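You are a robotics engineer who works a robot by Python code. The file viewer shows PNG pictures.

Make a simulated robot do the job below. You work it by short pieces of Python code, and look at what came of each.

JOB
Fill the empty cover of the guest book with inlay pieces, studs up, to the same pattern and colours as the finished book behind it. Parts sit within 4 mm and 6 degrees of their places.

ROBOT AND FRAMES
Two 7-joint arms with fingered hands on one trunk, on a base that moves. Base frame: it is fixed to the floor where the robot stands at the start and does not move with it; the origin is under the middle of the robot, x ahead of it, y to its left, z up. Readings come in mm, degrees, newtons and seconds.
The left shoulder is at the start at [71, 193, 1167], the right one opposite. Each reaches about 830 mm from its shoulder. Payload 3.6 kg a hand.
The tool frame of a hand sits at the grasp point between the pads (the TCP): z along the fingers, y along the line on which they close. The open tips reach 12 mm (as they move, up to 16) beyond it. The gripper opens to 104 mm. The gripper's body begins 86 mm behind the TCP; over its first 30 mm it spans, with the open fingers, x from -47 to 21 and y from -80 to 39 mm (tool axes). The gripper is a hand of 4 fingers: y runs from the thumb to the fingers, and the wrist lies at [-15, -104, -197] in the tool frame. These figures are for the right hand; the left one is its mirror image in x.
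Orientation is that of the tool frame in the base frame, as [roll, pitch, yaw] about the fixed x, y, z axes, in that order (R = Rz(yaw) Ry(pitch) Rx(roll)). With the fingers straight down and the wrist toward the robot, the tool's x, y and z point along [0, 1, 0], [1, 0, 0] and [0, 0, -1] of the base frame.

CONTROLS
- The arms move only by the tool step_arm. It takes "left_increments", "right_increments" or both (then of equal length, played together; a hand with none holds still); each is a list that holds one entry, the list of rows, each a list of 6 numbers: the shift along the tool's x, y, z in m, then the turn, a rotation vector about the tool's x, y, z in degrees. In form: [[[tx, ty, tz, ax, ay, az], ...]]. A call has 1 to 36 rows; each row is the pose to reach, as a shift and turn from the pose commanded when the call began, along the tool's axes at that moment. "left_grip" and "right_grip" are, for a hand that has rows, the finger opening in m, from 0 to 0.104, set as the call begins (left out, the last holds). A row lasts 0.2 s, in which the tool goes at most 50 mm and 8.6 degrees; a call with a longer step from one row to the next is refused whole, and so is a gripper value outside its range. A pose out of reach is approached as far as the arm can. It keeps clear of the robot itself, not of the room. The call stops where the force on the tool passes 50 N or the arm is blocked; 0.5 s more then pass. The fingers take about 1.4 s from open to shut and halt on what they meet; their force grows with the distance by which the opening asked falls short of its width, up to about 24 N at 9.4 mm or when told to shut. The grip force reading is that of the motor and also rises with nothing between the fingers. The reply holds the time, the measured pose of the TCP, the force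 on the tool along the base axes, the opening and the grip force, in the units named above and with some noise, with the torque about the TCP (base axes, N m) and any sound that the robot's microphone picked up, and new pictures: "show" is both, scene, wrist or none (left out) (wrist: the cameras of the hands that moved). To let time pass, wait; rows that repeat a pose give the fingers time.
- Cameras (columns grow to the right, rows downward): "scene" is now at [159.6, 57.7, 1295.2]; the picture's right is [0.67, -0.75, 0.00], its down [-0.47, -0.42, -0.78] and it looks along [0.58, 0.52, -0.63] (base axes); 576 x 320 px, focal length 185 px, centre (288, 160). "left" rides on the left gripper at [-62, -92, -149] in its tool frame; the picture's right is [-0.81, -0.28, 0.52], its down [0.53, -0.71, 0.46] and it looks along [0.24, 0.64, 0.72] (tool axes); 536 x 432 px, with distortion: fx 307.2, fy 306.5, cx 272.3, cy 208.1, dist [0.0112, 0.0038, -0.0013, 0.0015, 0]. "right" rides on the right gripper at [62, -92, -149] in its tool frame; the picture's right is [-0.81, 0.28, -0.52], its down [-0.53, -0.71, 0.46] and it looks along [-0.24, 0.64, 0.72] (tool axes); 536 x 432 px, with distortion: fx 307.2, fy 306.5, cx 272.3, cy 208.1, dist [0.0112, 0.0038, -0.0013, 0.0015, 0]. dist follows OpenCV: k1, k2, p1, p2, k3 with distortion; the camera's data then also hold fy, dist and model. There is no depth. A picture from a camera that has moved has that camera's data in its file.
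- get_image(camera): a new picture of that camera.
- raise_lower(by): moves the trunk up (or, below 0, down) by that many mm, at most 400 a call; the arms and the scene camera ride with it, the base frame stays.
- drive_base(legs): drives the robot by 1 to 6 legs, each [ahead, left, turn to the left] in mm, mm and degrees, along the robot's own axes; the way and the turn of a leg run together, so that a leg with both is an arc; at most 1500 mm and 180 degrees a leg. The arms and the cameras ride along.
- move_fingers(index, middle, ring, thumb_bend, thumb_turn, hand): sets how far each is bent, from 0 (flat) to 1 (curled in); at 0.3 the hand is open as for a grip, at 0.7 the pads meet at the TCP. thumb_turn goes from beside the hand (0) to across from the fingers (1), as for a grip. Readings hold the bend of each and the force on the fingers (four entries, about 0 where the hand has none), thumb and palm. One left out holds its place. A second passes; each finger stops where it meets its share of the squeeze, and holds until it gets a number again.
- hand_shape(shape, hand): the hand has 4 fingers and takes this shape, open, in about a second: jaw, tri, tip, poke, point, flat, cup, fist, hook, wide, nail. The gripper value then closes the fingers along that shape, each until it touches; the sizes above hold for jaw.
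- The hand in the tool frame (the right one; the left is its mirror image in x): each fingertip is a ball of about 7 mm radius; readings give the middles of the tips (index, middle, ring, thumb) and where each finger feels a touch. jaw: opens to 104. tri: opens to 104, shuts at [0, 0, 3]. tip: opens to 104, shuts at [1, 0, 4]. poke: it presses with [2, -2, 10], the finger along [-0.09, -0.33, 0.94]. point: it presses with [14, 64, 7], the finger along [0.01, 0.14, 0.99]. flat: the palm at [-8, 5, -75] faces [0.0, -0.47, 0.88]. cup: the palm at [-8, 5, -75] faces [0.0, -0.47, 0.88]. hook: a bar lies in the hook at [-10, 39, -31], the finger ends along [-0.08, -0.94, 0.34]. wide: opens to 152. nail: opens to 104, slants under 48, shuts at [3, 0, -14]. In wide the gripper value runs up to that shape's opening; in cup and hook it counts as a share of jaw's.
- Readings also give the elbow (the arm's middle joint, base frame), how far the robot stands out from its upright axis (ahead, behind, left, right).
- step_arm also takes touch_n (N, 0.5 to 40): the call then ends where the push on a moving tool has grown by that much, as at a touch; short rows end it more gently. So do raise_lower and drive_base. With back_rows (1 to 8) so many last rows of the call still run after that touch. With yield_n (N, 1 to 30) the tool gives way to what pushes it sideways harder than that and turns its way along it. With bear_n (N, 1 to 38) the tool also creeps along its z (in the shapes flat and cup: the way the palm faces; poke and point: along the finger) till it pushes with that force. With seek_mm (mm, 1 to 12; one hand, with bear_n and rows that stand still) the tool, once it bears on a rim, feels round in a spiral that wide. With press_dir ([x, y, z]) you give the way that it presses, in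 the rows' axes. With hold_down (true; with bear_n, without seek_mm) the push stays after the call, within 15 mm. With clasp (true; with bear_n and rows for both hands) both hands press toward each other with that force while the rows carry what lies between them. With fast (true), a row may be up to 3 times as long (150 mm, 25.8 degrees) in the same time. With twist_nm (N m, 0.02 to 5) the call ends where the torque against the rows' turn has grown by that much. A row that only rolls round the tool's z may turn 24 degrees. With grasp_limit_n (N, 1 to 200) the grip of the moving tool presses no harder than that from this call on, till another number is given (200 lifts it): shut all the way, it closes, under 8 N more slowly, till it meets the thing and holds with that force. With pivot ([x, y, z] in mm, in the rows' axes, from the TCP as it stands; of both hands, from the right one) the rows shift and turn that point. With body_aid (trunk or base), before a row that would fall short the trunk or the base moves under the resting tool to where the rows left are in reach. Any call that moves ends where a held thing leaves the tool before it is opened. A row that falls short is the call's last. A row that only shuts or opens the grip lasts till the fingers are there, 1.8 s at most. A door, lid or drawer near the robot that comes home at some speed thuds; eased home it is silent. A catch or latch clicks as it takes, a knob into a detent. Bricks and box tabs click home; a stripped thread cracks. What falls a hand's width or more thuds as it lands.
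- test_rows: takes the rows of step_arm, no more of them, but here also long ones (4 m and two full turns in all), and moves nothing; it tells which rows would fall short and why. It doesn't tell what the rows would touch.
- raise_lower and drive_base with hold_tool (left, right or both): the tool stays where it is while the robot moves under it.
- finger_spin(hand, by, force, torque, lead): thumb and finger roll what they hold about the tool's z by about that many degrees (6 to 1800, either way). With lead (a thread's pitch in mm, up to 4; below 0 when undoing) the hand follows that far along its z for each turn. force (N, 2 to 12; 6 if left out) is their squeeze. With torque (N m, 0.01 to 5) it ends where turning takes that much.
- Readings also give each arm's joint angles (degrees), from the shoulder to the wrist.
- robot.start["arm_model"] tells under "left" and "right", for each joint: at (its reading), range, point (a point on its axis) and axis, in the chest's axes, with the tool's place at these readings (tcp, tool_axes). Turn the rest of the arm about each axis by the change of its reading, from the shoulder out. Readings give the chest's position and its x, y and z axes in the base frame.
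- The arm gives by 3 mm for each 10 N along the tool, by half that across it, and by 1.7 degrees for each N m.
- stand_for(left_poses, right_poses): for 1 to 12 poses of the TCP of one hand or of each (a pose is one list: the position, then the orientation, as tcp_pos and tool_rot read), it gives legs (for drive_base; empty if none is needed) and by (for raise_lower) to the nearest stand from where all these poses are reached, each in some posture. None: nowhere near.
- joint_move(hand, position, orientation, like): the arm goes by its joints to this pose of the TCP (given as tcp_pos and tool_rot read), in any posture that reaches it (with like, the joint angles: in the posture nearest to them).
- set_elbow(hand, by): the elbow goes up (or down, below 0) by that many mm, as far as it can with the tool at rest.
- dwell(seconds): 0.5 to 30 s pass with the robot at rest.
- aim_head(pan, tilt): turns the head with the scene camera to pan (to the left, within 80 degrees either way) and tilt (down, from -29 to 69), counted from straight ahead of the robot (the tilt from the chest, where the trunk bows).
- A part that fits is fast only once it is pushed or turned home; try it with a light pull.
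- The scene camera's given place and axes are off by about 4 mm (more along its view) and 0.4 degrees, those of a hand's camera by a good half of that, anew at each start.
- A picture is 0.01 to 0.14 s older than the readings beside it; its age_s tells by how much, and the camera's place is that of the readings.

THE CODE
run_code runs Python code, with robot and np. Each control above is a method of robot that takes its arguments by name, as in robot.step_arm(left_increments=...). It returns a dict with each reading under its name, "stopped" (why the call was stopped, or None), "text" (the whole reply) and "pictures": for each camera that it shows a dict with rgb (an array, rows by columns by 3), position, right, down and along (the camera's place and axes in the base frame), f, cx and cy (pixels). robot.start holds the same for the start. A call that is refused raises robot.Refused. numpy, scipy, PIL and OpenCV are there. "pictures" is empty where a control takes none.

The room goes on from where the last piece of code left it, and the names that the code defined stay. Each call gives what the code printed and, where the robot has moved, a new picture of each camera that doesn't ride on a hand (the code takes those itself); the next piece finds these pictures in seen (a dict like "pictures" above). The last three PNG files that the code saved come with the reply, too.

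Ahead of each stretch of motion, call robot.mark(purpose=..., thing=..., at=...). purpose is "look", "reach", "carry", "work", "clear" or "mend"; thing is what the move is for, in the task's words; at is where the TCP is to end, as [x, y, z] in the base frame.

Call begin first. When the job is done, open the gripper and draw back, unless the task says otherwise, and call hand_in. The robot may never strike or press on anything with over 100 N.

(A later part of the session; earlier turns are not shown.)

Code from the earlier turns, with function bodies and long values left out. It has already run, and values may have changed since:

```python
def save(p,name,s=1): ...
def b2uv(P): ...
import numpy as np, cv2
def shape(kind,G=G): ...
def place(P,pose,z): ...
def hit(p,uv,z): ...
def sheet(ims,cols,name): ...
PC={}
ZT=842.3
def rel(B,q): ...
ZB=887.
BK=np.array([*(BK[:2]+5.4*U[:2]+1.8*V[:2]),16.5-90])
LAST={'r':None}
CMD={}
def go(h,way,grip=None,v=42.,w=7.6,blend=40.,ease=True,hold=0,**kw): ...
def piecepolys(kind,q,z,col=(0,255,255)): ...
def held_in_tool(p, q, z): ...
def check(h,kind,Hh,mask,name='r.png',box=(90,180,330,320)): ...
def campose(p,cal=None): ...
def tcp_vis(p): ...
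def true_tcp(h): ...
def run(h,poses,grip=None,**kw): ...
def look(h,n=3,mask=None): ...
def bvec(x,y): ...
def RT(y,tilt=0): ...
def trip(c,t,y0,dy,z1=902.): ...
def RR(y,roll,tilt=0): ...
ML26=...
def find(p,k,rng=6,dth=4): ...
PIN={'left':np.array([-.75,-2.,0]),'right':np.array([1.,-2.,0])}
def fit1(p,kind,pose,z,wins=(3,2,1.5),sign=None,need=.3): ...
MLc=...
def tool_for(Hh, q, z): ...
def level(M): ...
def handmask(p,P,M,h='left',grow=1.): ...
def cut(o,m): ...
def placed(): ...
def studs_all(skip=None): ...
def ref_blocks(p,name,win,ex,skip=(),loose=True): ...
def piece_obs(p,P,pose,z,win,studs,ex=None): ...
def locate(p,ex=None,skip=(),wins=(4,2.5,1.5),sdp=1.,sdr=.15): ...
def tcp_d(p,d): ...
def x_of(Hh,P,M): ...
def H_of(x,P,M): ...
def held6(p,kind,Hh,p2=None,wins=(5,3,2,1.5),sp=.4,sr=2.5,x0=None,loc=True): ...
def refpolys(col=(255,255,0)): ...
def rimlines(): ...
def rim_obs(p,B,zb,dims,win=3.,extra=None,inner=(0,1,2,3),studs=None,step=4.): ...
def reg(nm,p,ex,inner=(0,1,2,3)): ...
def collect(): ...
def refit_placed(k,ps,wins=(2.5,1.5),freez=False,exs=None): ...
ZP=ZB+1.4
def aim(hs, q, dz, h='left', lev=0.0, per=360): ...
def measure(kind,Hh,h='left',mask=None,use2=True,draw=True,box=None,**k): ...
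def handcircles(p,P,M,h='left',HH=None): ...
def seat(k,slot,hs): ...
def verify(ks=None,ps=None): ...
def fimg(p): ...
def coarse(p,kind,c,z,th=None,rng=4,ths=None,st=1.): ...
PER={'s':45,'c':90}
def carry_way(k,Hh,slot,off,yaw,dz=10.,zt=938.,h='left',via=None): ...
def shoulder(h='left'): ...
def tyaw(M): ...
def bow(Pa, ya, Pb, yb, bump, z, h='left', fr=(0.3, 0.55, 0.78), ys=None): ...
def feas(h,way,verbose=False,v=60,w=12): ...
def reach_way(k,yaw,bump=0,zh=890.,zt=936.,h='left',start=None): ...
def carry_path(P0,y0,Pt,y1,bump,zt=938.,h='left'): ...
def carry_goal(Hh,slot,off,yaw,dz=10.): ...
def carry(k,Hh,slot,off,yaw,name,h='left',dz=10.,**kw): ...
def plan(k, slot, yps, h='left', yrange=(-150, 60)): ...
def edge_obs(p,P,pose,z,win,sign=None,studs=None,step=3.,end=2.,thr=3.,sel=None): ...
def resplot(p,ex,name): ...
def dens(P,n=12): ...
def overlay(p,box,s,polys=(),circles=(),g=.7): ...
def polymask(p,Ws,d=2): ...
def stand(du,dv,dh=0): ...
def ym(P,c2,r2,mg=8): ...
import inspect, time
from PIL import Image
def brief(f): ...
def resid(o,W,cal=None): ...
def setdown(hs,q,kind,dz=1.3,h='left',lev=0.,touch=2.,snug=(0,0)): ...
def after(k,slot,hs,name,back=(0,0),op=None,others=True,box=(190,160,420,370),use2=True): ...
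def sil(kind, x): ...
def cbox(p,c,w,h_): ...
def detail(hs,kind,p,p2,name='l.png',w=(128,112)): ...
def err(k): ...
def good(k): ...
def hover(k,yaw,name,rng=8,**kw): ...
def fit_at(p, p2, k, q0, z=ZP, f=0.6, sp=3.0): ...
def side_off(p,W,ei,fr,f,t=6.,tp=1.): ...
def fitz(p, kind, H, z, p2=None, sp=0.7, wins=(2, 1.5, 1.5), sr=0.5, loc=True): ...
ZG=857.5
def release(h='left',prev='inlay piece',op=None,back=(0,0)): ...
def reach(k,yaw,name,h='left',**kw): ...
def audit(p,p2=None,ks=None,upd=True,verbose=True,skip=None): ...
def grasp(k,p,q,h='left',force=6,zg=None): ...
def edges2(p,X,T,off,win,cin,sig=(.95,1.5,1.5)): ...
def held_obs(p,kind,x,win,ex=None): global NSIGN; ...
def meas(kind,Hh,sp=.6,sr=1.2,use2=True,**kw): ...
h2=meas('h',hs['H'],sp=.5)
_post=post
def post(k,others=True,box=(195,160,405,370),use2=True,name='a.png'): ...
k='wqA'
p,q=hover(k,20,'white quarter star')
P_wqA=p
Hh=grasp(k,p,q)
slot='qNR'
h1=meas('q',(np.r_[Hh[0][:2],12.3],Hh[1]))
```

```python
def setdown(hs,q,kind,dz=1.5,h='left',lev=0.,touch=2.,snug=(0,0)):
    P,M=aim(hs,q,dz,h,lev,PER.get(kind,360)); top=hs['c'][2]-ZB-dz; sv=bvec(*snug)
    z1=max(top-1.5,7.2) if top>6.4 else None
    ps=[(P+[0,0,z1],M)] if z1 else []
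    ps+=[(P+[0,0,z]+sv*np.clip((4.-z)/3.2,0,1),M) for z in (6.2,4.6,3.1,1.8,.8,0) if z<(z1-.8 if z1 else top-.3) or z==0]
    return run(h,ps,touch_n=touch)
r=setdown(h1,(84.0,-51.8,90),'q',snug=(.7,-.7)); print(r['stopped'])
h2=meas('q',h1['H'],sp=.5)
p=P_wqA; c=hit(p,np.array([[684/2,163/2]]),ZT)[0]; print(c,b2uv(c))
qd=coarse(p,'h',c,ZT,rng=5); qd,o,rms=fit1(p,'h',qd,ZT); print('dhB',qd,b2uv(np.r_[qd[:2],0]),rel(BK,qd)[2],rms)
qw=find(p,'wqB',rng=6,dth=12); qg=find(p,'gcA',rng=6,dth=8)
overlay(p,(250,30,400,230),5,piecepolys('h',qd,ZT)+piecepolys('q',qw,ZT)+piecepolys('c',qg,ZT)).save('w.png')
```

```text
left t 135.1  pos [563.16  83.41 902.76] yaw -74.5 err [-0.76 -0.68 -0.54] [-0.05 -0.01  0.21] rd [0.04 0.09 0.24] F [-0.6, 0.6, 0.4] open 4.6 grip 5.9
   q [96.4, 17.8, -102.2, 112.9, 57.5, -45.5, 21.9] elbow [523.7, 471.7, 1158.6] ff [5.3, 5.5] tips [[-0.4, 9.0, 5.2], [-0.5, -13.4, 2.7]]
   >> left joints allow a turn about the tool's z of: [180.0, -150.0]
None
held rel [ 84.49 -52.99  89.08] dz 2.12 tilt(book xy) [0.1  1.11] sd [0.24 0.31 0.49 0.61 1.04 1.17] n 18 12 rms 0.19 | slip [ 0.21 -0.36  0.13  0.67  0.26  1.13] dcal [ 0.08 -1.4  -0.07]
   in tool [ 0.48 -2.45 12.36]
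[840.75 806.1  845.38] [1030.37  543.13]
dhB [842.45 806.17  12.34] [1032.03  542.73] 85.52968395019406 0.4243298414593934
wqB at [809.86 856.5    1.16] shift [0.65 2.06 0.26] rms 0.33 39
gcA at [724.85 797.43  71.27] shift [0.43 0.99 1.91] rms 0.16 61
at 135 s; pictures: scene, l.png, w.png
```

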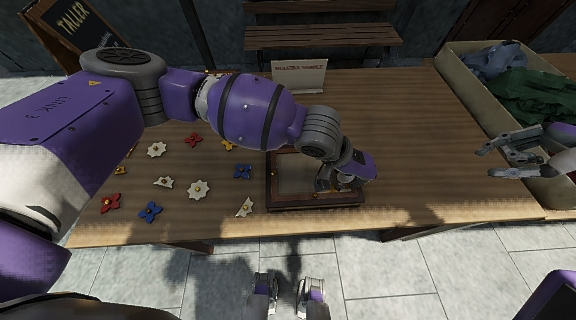

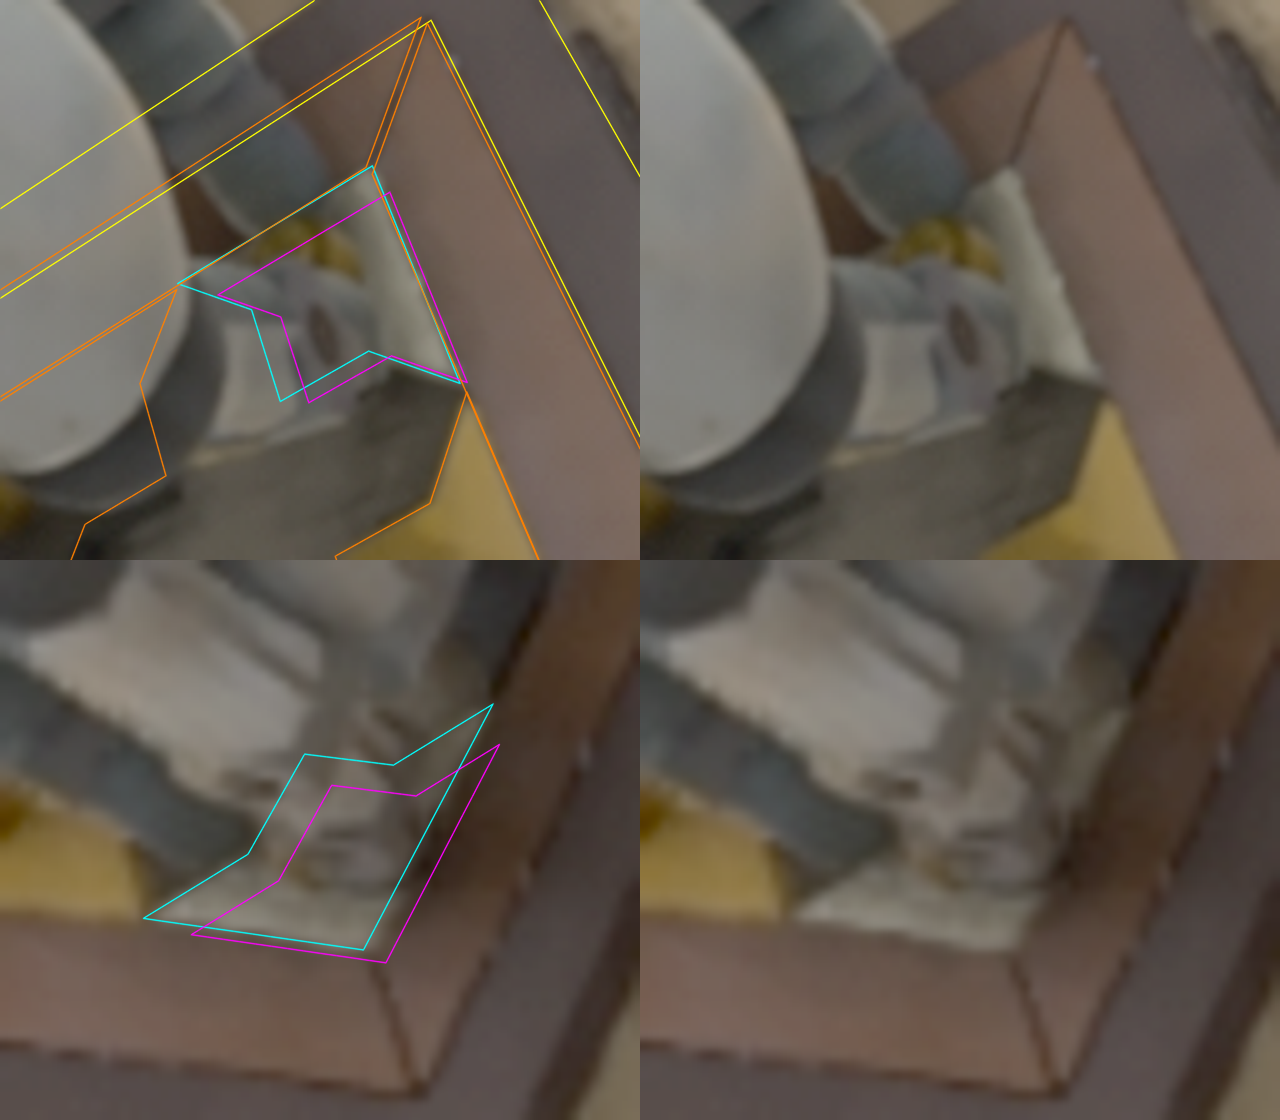

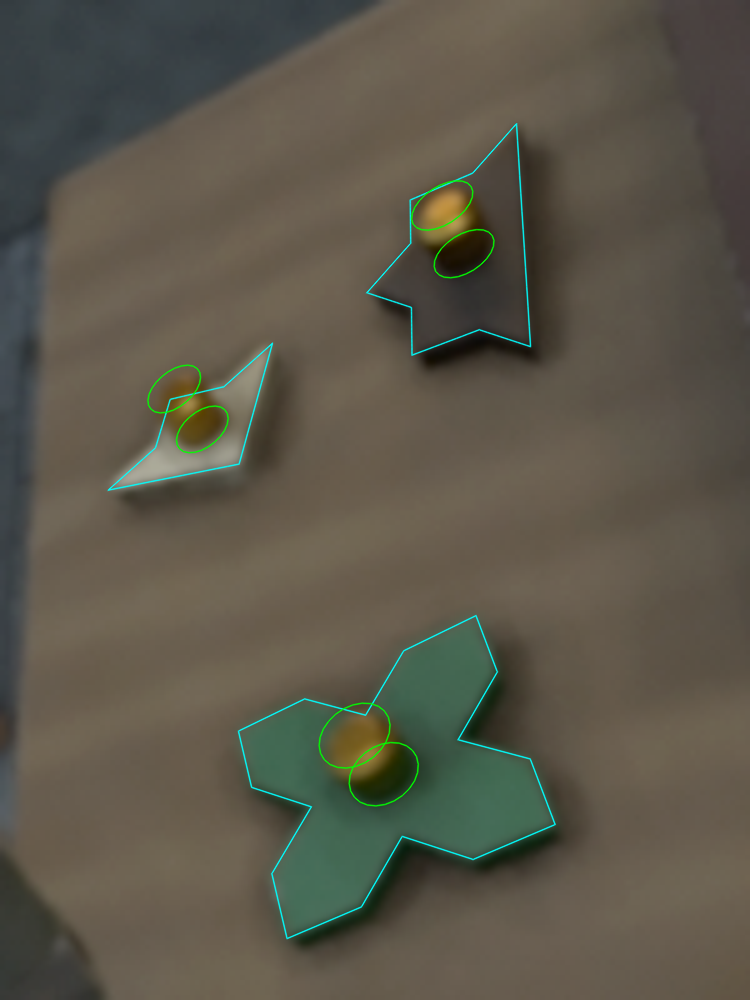

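```python
PC['dhB']=dict(kind='h',pose=qd); PC['wqB']['pose']=qw; PC['gcA']['pose']=qg
def release(h='left',prev='inlay piece',op=None,back=(0,0),dn=0.):
    P0,M0=CMD[h]; P0=P0+bvec(*back); robot.mark(purpose='clear',thing=prev,at=(P0+[0,0,21]).tolist())
    run(h,[(P0+[0,0,z],M0) for z in (.6-dn,2.-dn,6.5,14,21)],grip=op or 17)
def after(k,slot,hs,name,back=(0,0),op=None,others=True,use2=True):
    dn=float(np.clip(hs['c'][2]-ZP,0,1.)); seat(k,slot,hs); release(prev=name,back=back,op=op,dn=dn)
    return post(k,others,None,use2)
pa,pb=after(k,slot,h2,'white quarter star')
plan('whA','hFR',[-75,-80,-90],yrange=(-170,60))
plan('whA','hNL',[-112])
plan('whB','hNL',[-70,-80,-90])
plan('yqB','qNL',[-60,-75,-90])
```

```text
left t 137.4  pos [562.47  84.08 923.83] yaw -74.5 err [-1.26  0.15 -0.34] [-0.11  0.05  0.12] rd [ 0.43  0.32 -0.13] F [0.1, -0.5, 0.5] open 15.8 grip 0.0
   q [98.5, 18.1, -100.5, 114.7, 60.0, -47.1, 22.2] elbow [523.1, 474.3, 1166.9] ff [0.0, 0.1] tips [[-0.5, 16.1, 4.2], [-0.4, -15.4, 3.0]]
   >> left joints allow a turn about the tool's z of: [180.0, -140.0]
coarse shift [0. 0. 3.]
   qNR err [ 0.65 -0.67 -0.05] sd [0.12 0.18 0.55] dz -0.1 [18, 30] moved [0.19 0.22 0.87]
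   stripN err [-0.87 -0.2  -0.05] sd [0.08 0.2  0.05] dz 0.4 [88, 159] moved [-0.31  0.19 -0.1 ]
   stripR err [ 0.74 -0.2  -0.04] sd [0.17 0.08 0.08] dz 0.1 [52, 117] moved [ 0.09 -0.2  -0.09]
whA pick -75 no
whA pick -80 bump 45 -> hFR [(-138, 0)]
whA pick -90 bump 0 -> hFR [(-148, 0)]
whA pick -112 bump 0 -> hNL [(10, 45)]
whB pick -70 bump 0 -> hNL [(-52, 45)]
whB pick -80 bump 0 -> hNL [(-62, 0)]
whB pick -90 bump 0 -> hNL [(-72, 0)]
yqB pick -60 bump 0 -> qNL [(-68, 0)]
yqB pick -75 bump 0 -> qNL [(-83, 0)]
yqB pick -90 bump 0 -> qNL [(-98, 0)]
at 137 s; pictures: scene
```

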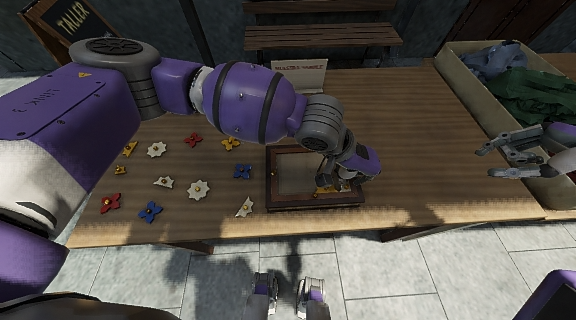

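```python
def post(k,others=True,box=None,use2=True,name='a.png'):
    o=_post(k,others,(195,160,405,370),use2,name); im=Image.open(name); im.resize((im.width*3//4,im.height*3//4),Image.LANCZOS).save(name); return o
Image.open('a.png').resize((1462,472)).save('a.png')
k='whA'; p,q=hover(k,-88,'white half star')
```

```text
bump 0
left t 139.8  pos [459.86 332.97 890.2 ] yaw -71.4 err [-0.43 -0.28  0.2 ] [ 0.1  -0.25 -0.09] rd [-0.26 -0.27  0.2 ] F [-1.0, -0.1, 0.2] open 21.5 grip 0.0
   q [98.0, 73.7, -115.7, 139.7, 63.7, -32.9, -11.0] elbow [306.7, 664.1, 1202.5] ff [0.0, 0.0] tips [[0.0, 19.0, 3.5], [0.6, -20.8, 3.4]]
   >> left joints allow a turn about the tool's z of: [230.0, -10.0]
whA at [460.24 334.48 164.38] shift [ 0.46  0.35 -0.18] rms 0.31 37
at 140 s; pictures: scene, a.png, l.png
```

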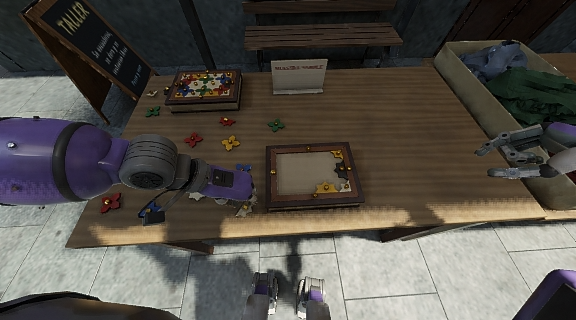

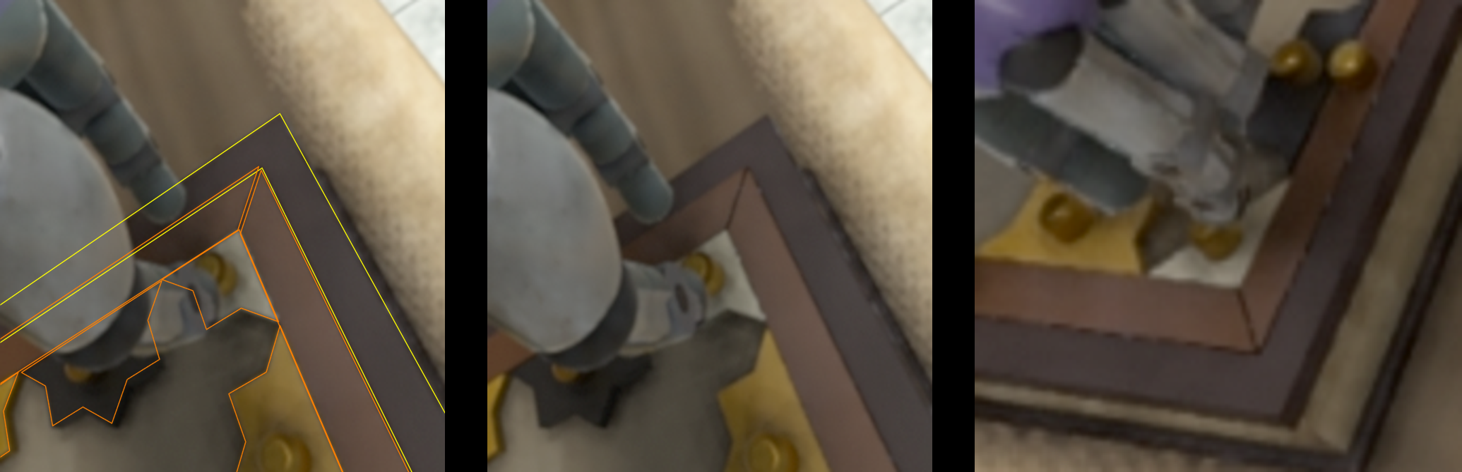

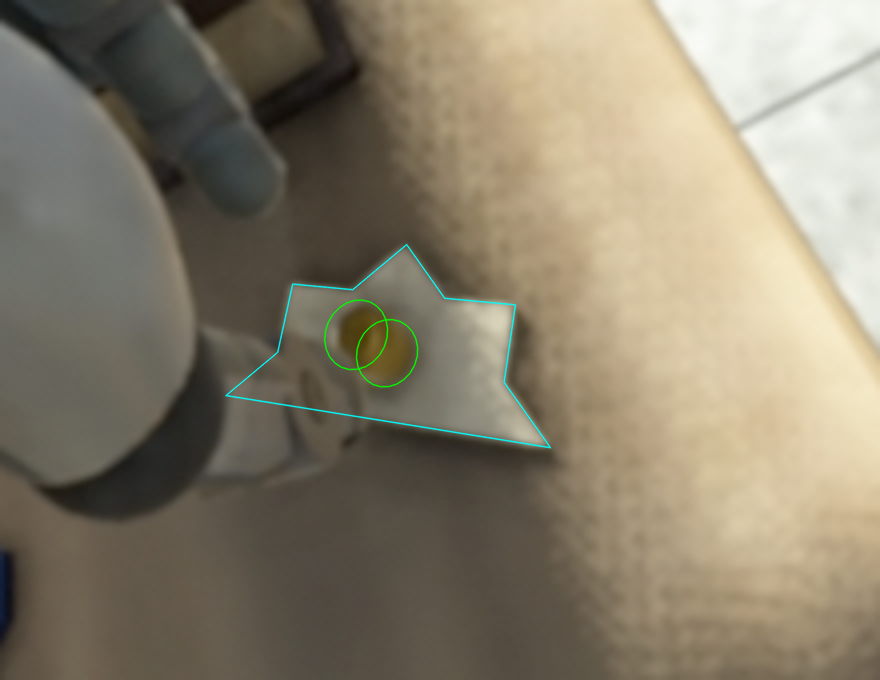

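```python
src=inspect.getsource(grasp).replace("zg=None):","zg=None,**kw):").replace("v=15,blend=4);","v=15,blend=4,**kw); assert LAST['r']['stopped'] is None;")
GRASP_SRC=src; exec(src)
print(b2uv(np.r_[BK[:2],0]), b2uv(np.r_[q[:2],0]))
Hh=grasp(k,p,q,touch_n=2.5)
slot='hFR'; carry(k,Hh,slot,(0,-.3,0),-146,'white half star',dz=11.5)
h1=meas('h',(np.r_[Hh[0][:2],12.3],Hh[1]))
```

```text
[615.84  11.65] [534.61 194.66]
left t 141.5  pos [462.01 334.83 857.37] yaw -71.4 err [ 1.09  1.12 -0.09] [ 0.22 -0.18 -0.06] rd [-0.01 -0.03  0.53] F [0.3, -0.8, 0.1] open 21.5 grip 0.0
   q [93.0, 70.9, -116.4, 135.2, 58.8, -29.1, -10.0] elbow [316.2, 659.9, 1188.0] ff [0.1, 0.0] tips [[0.0, 19.0, 3.5], [0.6, -20.8, 3.4]]
   >> left joints allow a turn about the tool's z of: [240.0, -30.0]
whA at [463.59 332.53 158.49] shift [ 3.35 -1.95 -5.89] rms 0.75 19
stud in tool [ 0.71  2.72 11.99]
Traceback (most recent call last):
  File "code109", line 4, in <module>
    Hh=grasp(k,p,q,touch_n=2.5)
RuntimeError: stud not between the tips
at 142 s; pictures: scene, l.png
```

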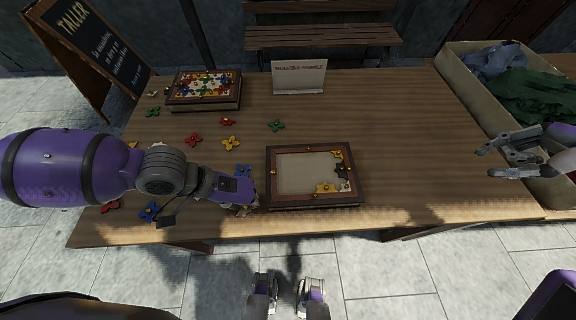

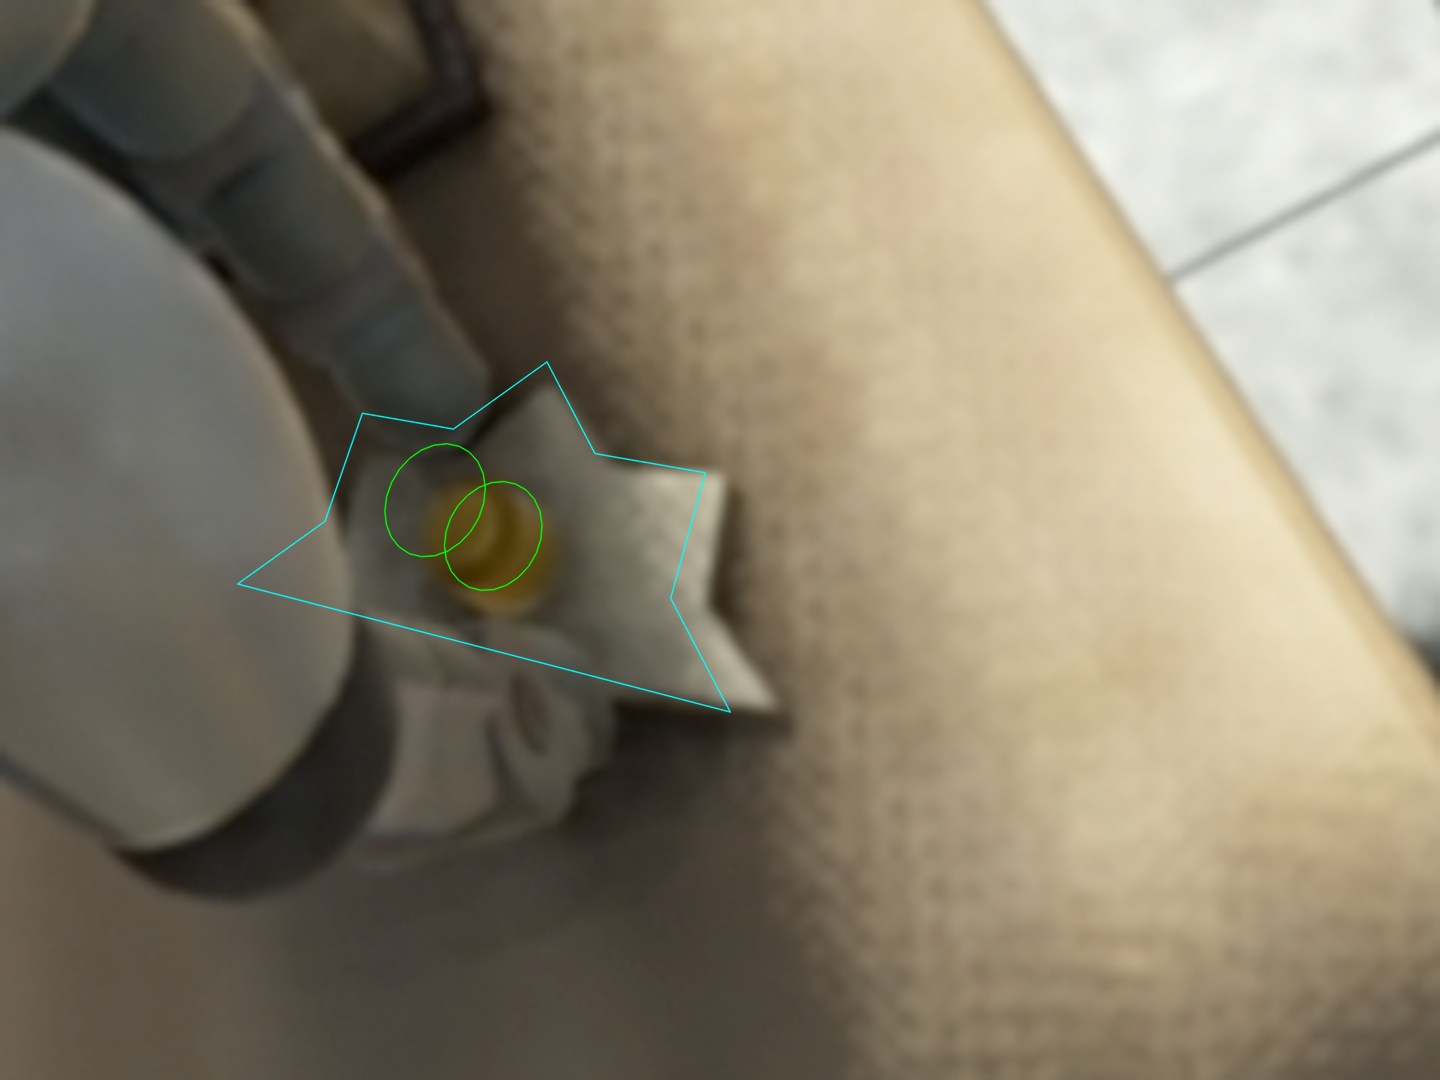

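```python
def bestfit(p,kind,q,z,rng=3,dth=3):
    out=[]
    for q0 in (q,coarse(p,kind,q,z,rng=rng,st=.75,ths=q[2]+np.linspace(-dth,dth,7))):
        q1,o,rms=fit1(p,kind,q0,z,need=.15)
        if q1 is not None: r_=resid(o,place(shape(kind),q1,z)); out.append((np.exp(-.5*(r_/.5)**2).sum(),q1,rms,len(r_)))
    if not out: return None,None
    b=max(out,key=lambda t:t[0]); return b[1],b[2]
def descend(k,p,q,h='left',zg=None,**kw):
    d=PC[k]; d['pose']=q.copy(); Pm,Mm=p['tcp']; P0,M0=CMD[h]
    M=level(M0); Pd=np.r_[q[:2],0]-M@PIN[h]; P=P0+.7*(Pd-Pm)+.3*(Pd-P0); P[2]=(zg or ZG)+.3*(P0[2]-Pm[2])
    go(h,[(P+[0,0,14],M),(P,M)],v=15,blend=4,**kw); assert LAST['r']['stopped'] is None
    d['ff']=np.array(LAST['r'][h+'_finger forces'])
def pinch(k,h='left',force=6):
    d=PC[k]; q=d['pose']; p1=look(h,3,ML26); q1,rms=bestfit(p1,d['kind'],q,ZT)
    off=held_in_tool(p1,q1,ZT)[0] if q1 is not None else None; print('stud in tool',off,'shift',None if q1 is None else q1-q,rms)
    if off is None or abs(off[0]-PIN[h][0])>2 or abs(off[1]-PIN[h][1])>3.5 or abs(off[2]-12.1)>2:
        overlay(p1,(200,180,440,360),5,piecepolys(d['kind'],q if q1 is None else q1,ZT)).save('l.png'); raise RuntimeError('stud not between the tips')
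    up=.9 if d.get('ff',np.zeros(1)).max()>.45 else 0.
    run(h,[(CMD[h][0]+[0,0,up],CMD[h][1])]*(2 if up else 1),grip=0,grasp_limit_n=force); r=LAST['r']; tt=r.get(h+'_touch')
    p2=look(h,4,MLc); d['pose']=q1; q2,rms=bestfit(p2,d['kind'],q1,ZT,dth=6)
    bx=(210,190,390,350)
    sheet([overlay(p1,bx,3,piecepolys(d['kind'],q1,ZT)),overlay(p2,bx,3,piecepolys(d['kind'],q1 if q2 is None else q2,ZT))],2,'s.png')
    if q2 is None or not 3.5<r[h+'_opening']<14 or tt is None or tt[0] is None or tt[3] is None: raise RuntimeError('grip doubtful')
    Hh=held_in_tool(p2,q2,ZT); d['held']=True; tips=np.array(r[h+'_fingertips']); hi=(tt[0][2]-tips[0,2]+tt[3][2]-tips[3,2])/2
    print('gripped: moved',q2-q1,'in tool',Hh[0],'rms %.2f'%rms,'touch',[tt[i] for i in (0,3)],'high %.1f'%hi)
    d['Hh']=Hh
    if 1.15<hi<2.8: raise RuntimeError('pinch may be on the top edge of the stud')
    return (np.r_[Hh[0][:2],.5*(Hh[0][2]+12.2)],Hh[1])
def grasp(k,p,q,**kw): descend(k,p,q,**kw); return pinch(k)
Hh=pinch(k)
slot='hFR'; carry(k,Hh,slot,(0,-.3,0),-146,'white half star',dz=11.5)
h1=meas('h',Hh)
```

```text
stud in tool [-0.84 -1.26 11.99] shift [0.61 1.32 0.36] 0.31759662565298824
left t 142.6  pos [462.45 334.04 857.9 ] yaw -71.4 err [1.26 0.06 0.46] [-0.04  0.11  0.  ] rd [ 0.15 -0.04 -0.5 ] F [0.3, 1.0, 2.4] open 4.0 grip 6.4
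   q [93.3, 70.9, -116.5, 135.1, 59.7, -29.1, -10.5] elbow [319.3, 662.8, 1191.0] ff [6.6, 5.6] tips [[-0.8, 9.3, 4.7], [0.6, -13.9, 3.7]]
   >> left joints allow a turn about the tool's z of: [240.0, -30.0]
gripped: moved [-0.52  0.63  0.24] in tool [-1.23 -2.93 12.52] rms 0.38 touch [[-0.9, 12.7, 11.4], [-2.1, -12.0, 7.1]] high 5.1
turn -88 -> -146 bump 0
left t 146.1  pos [648.44 162.7  911.78] yaw -129.3 err [ 1.76  0.4  -1.09] [-0.22 -0.15  0.27] rd [ 0.16 -0.1   0.32] F [0.6, -0.8, -1.3] open 5.2 grip 3.2
   q [100.2, 12.7, -98.5, 73.1, 121.3, -70.4, -86.6] elbow [535.3, 444.8, 1178.2] ff [4.6, 4.2] tips [[-0.7, 10.0, 3.7], [-0.4, -11.9, 3.3]]
   >> left joints allow a turn about the tool's z of: [100.0, -50.0]
held rel [  32.84   49.58 -178.79] dz 11.10 tilt(book xy) [-0.75  1.57] sd [0.2  0.27 0.31 0.4  0.94 0.89] n 24 19 rms 0.40 | slip [-0.6   1.75 -0.07  0.57 -2.07 -0.93] dcal [ 0.16 -1.71  0.58]
   in tool [-2.12 -1.26 12.29]
at 146 s; pictures: scene, s.png, l.png
```

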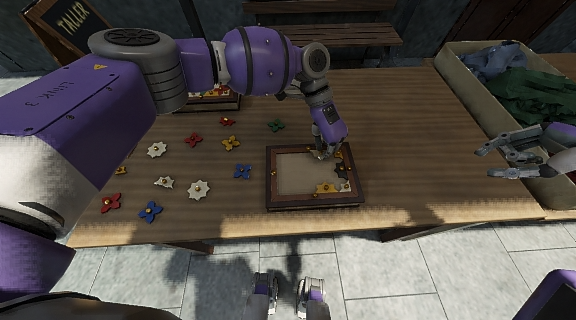

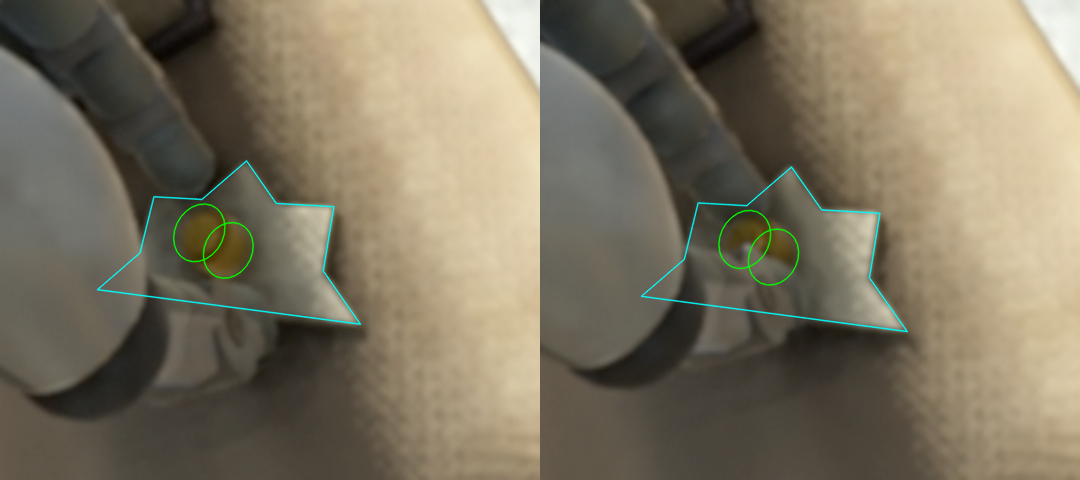

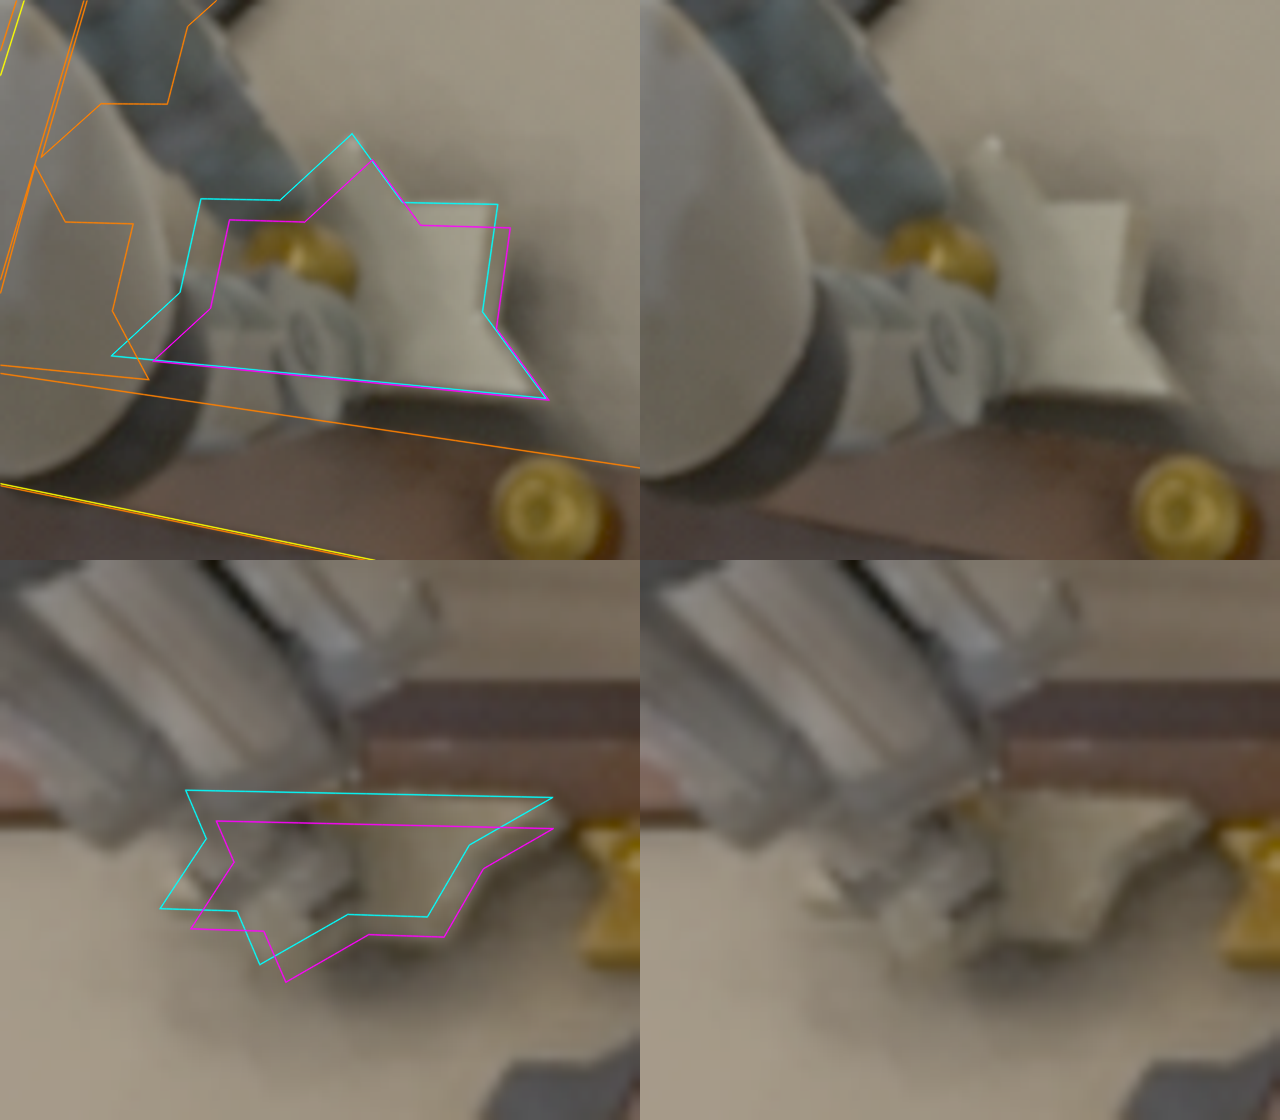

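```python
r=setdown(h1,(31.8,52.2,180),'h',snug=(0,.7)); print(r['stopped'],r.get('left_touch'))
h2=meas('h',h1['H'],sp=.6)
```

```text
left t 148.3  pos [650.14 163.79 902.59] yaw -130.7 err [-0.43 -0.69 -0.02] [-0.14  0.02 -0.15] rd [ 0.56 -0.79  0.41] F [-0.2, -0.3, 0.5] open 5.4 grip 3.4
   q [99.0, 11.6, -98.3, 70.4, 120.9, -71.7, -89.4] elbow [536.5, 437.1, 1172.5] ff [5.4, 4.5] tips [[-0.8, 11.0, 3.9], [-0.4, -11.9, 3.3]]
   >> left joints allow a turn about the tool's z of: [100.0, -50.0]
None [[-1.5, 7.4, 5.8], None, None, [-0.9, -8.0, 5.9]]
held rel [  32.96   52.98 -179.65] dz 1.85 tilt(book xy) [0.73 2.08] sd [0.2  0.26 0.32 0.43 0.96 0.88] n 23 18 rms 0.35 | slip [ 0.12  0.19 -0.28  1.55  0.42 -0.65] dcal [-0.61 -0.29  0.61]
   in tool [-1.94 -1.28 12.01]
at 148 s; pictures: scene, l.png
```

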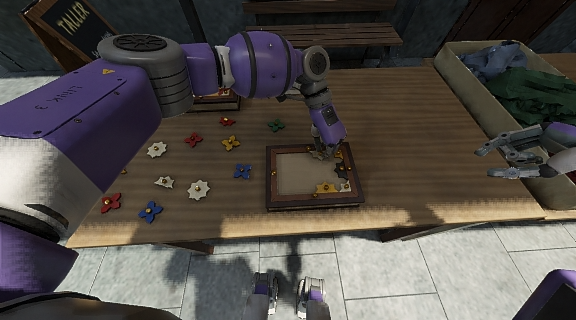

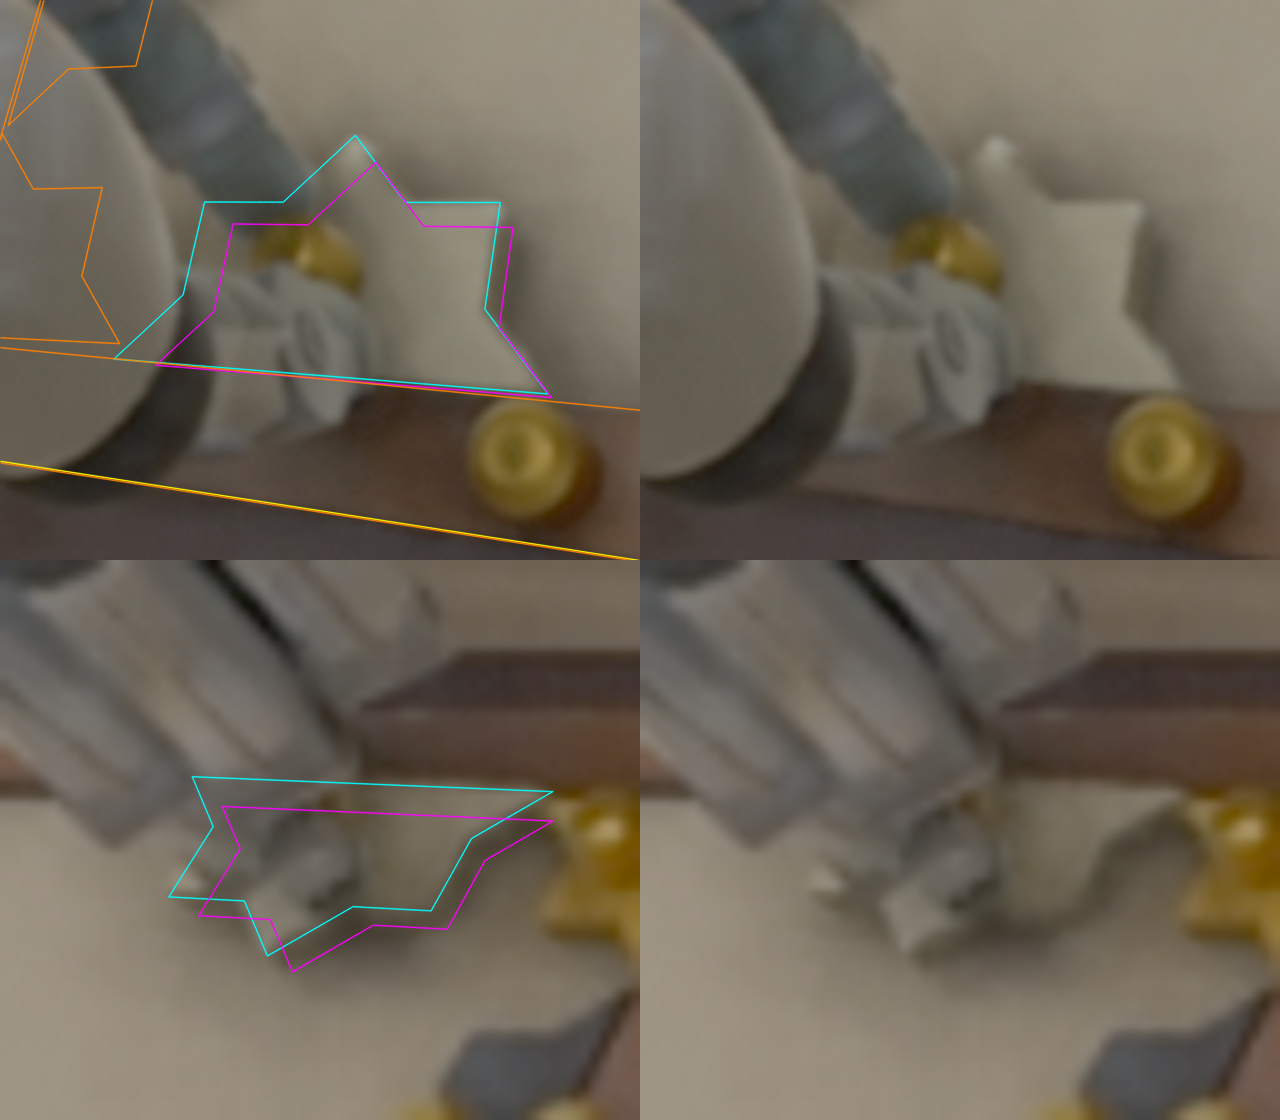

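```python
def nudge(hs,dx,dy,dz=0.,dth=0.,touch=3.,h='left'):
    q=hs['q']+[dx,dy,dth]; P,M=aim(hs,q,hs['c'][2]-ZB+dz,h); r=run(h,[(P,M)],touch_n=touch)
    hs['c']=hs['c']+bvec(dx,dy)+[0,0,dz]; hs['x']=hs['x']+np.r_[bvec(dx,dy)+[0,0,dz],dth,0,0]; hs['q']=q; return r
r=nudge(h2,-1.2,0,-.3)
pa,pb=after(k,slot,h2,'white half star')
plan('whB','hNL',[-80,-95])
plan('yqB','qNL',[-75,-90])
```

```text
left t 148.8  pos [650.45 165.3  902.86] yaw -130.7 err [ 0.34 -0.16  0.55] [-0.2  -0.04 -0.1 ] rd [-0.25 -0.    0.04] F [-1.0, -0.3, 0.6] open 5.4 grip 3.0
   q [98.9, 11.7, -98.3, 70.5, 120.9, -71.7, -89.5] elbow [536.2, 441.1, 1171.8] ff [6.1, 4.4] tips [[-0.8, 11.0, 3.9], [-0.4, -11.9, 3.3]]
   >> left joints allow a turn about the tool's z of: [100.0, -50.0]
left t 151.1  pos [650.25 165.39 923.3 ] yaw -130.8 err [ 0.05 -0.03 -0.15] [-0.08 -0.02 -0.13] rd [ 0.05 -0.39  0.1 ] F [0.3, 1.4, 0.7] open 13.5 grip 0.0
   q [100.7, 12.7, -97.1, 72.7, 121.2, -72.9, -87.4] elbow [538.9, 443.7, 1179.5] ff [0.0, 0.1] tips [[-0.5, 16.5, 5.4], [-0.6, -17.5, 3.1]]
   >> left joints allow a turn about the tool's z of: [100.0, -50.0]
coarse shift [0. 0. 0.]
   hFR err [-0.55  0.94 -0.11] sd [0.11 0.12 0.35] dz -0.2 [26, 41] moved [ -0.39   0.06 359.54]
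   stripF err [ 1.07  0.58 -0.14] sd [0.21 0.68 0.05] dz 0.2 [84, 95] moved [  0.89  -0.36 359.8 ]
whB pick -80 bump 0 -> hNL [(-62, 0)]
whB pick -95 bump 0 -> hNL [(-77, 0)]
yqB pick -75 bump 0 -> qNL [(-83, 0)]
yqB pick -90 bump 0 -> qNL [(-98, 0)]
at 151 s; pictures: scene, a.png
```

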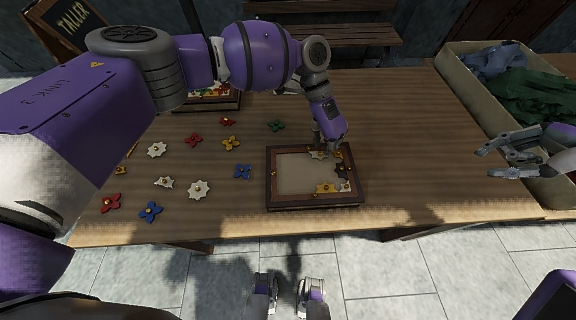

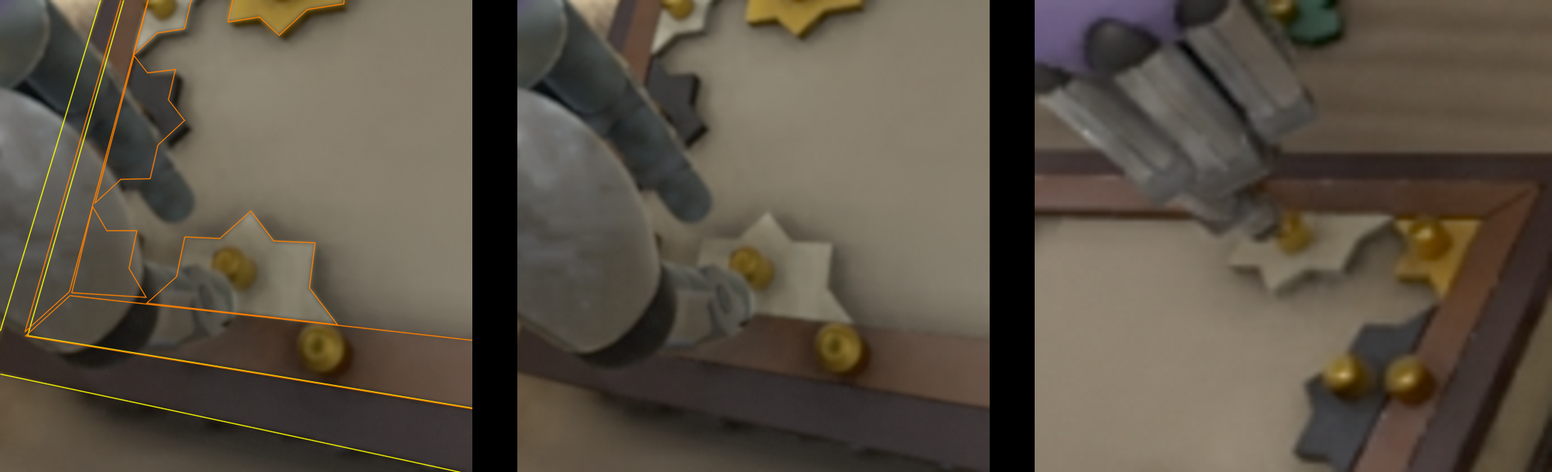

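```python
def hover(k,yaw,name,rng=8,**kw):
    reach(k,yaw,name,**kw); p=look('left',4,ML26); q,rms=bestfit(p,PC[k]['kind'],PC[k]['pose'],ZT,rng=rng,dth=6); print(k,'at',q,'shift',None if q is None else q-PC[k]['pose'],rms)
    overlay(p,(210,200,430,370),4,piecepolys(PC[k]['kind'],PC[k]['pose'] if q is None else q,ZT)).save('l.png')
    assert q is not None and rms<.55 and np.abs(q-PC[k]['pose'])[:2].max()<4 and abs(q-PC[k]['pose'])[2]<6, 'look at the fit'
    return p,q
ZG=857.8
k='whB'; p,q=hover(k,-90,'white half star')
Hh=grasp(k,p,q)
slot='hNL'; carry(k,Hh,slot,(-.2,0,0),-72,'white half star',dz=11.5)
h1=meas('h',Hh)
```

```text
bump 0
left t 154.2  pos [479.27 589.03 890.84] yaw -73.5 err [ 0.38 -0.69  0.84] [-0.08  0.24 -0.16] rd [ 0.53 -0.73 -0.24] F [-0.4, 0.4, 0.4] open 22.0 grip 0.0
   q [94.2, 92.0, -102.5, 100.6, 127.9, -56.7, -94.6] elbow [212.4, 674.9, 1229.7] ff [0.0, 0.0] tips [[-0.3, 17.5, 4.0], [-0.2, -19.8, 3.5]]
   >> left joints allow a turn about the tool's z of: [130.0, -50.0]
whB at [479.47 591.3  268.94] shift [1.05 0.68 0.05] 0.21843803705072073
left t 155.4  pos [479.67 590.38 859.41] yaw -73.5 err [-0.17 -0.21  1.71] [-0.06  0.22 -0.12] rd [-0.07 -0.38  0.19] F [-0.5, -1.2, -0.8] open 22.0 grip 0.2
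   q [90.7, 88.7, -104.6, 96.9, 130.7, -52.8, -99.5] elbow [229.2, 672.7, 1219.0] ff [0.0, 0.1] tips [[-0.3, 17.5, 4.0], [-0.2, -19.8, 3.5]]
   >> left joints allow a turn about the tool's z of: [130.0, -40.0]
stud in tool [ 0.18 -0.31 14.03] shift [ 0.24 -0.59 -0.15] 0.23780818681293234
left t 156.9  pos [479.48 590.47 859.42] yaw -73.5 err [-0.32 -0.07  1.29] [-0.02  0.16 -0.08] rd [-0.08 -0.37  0.18] F [0.6, -0.4, -0.2] open 5.5 grip 5.5
   q [90.7, 88.7, -104.6, 96.9, 130.6, -52.7, -99.5] elbow [229.2, 672.7, 1219.0] ff [6.0, 6.1] tips [[-1.0, 11.4, 2.9], [-1.0, -11.2, 3.4]]
   >> left joints allow a turn about the tool's z of: [130.0, -40.0]
gripped: moved [ 0.34 -1.03 -1.47] in tool [ 0.37  0.92 14.04] rms 0.27 touch [[-0.4, 6.3, 3.9], [0.2, -5.6, 3.7]] high 0.7
turn -90 -> -71 bump 0
left t 160.2  pos [528.57 197.82 910.44] yaw -54.1 err [-0.23  0.64 -3.2 ] [ 0.39 -0.17 -0.07] rd [ 0.63 -0.42  0.36] F [-0.5, -0.1, -0.8] open 5.4 grip 5.9
   q [87.8, 41.1, -97.4, 135.7, 37.9, -58.0, 41.7] elbow [444.2, 573.8, 1140.5] ff [6.0, 5.7] tips [[-1.0, 11.4, 2.9], [-1.0, -11.2, 3.4]]
   >> left joints allow a turn about the tool's z of: [220.0, -60.0]
held rel [-30.1  -52.72  -1.84] dz 9.93 tilt(book xy) [-0.61  0.78] sd [0.23 0.27 0.41 0.49 0.83 1.12] n 29 18 rms 0.67 | slip [-0.56  0.28 -0.96  0.72 -1.03  1.81] dcal [ 0.03 -2.58  0.76]
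   in tool [-0.33  1.1  12.16]
at 160 s; pictures: scene, s.png, l.png
```

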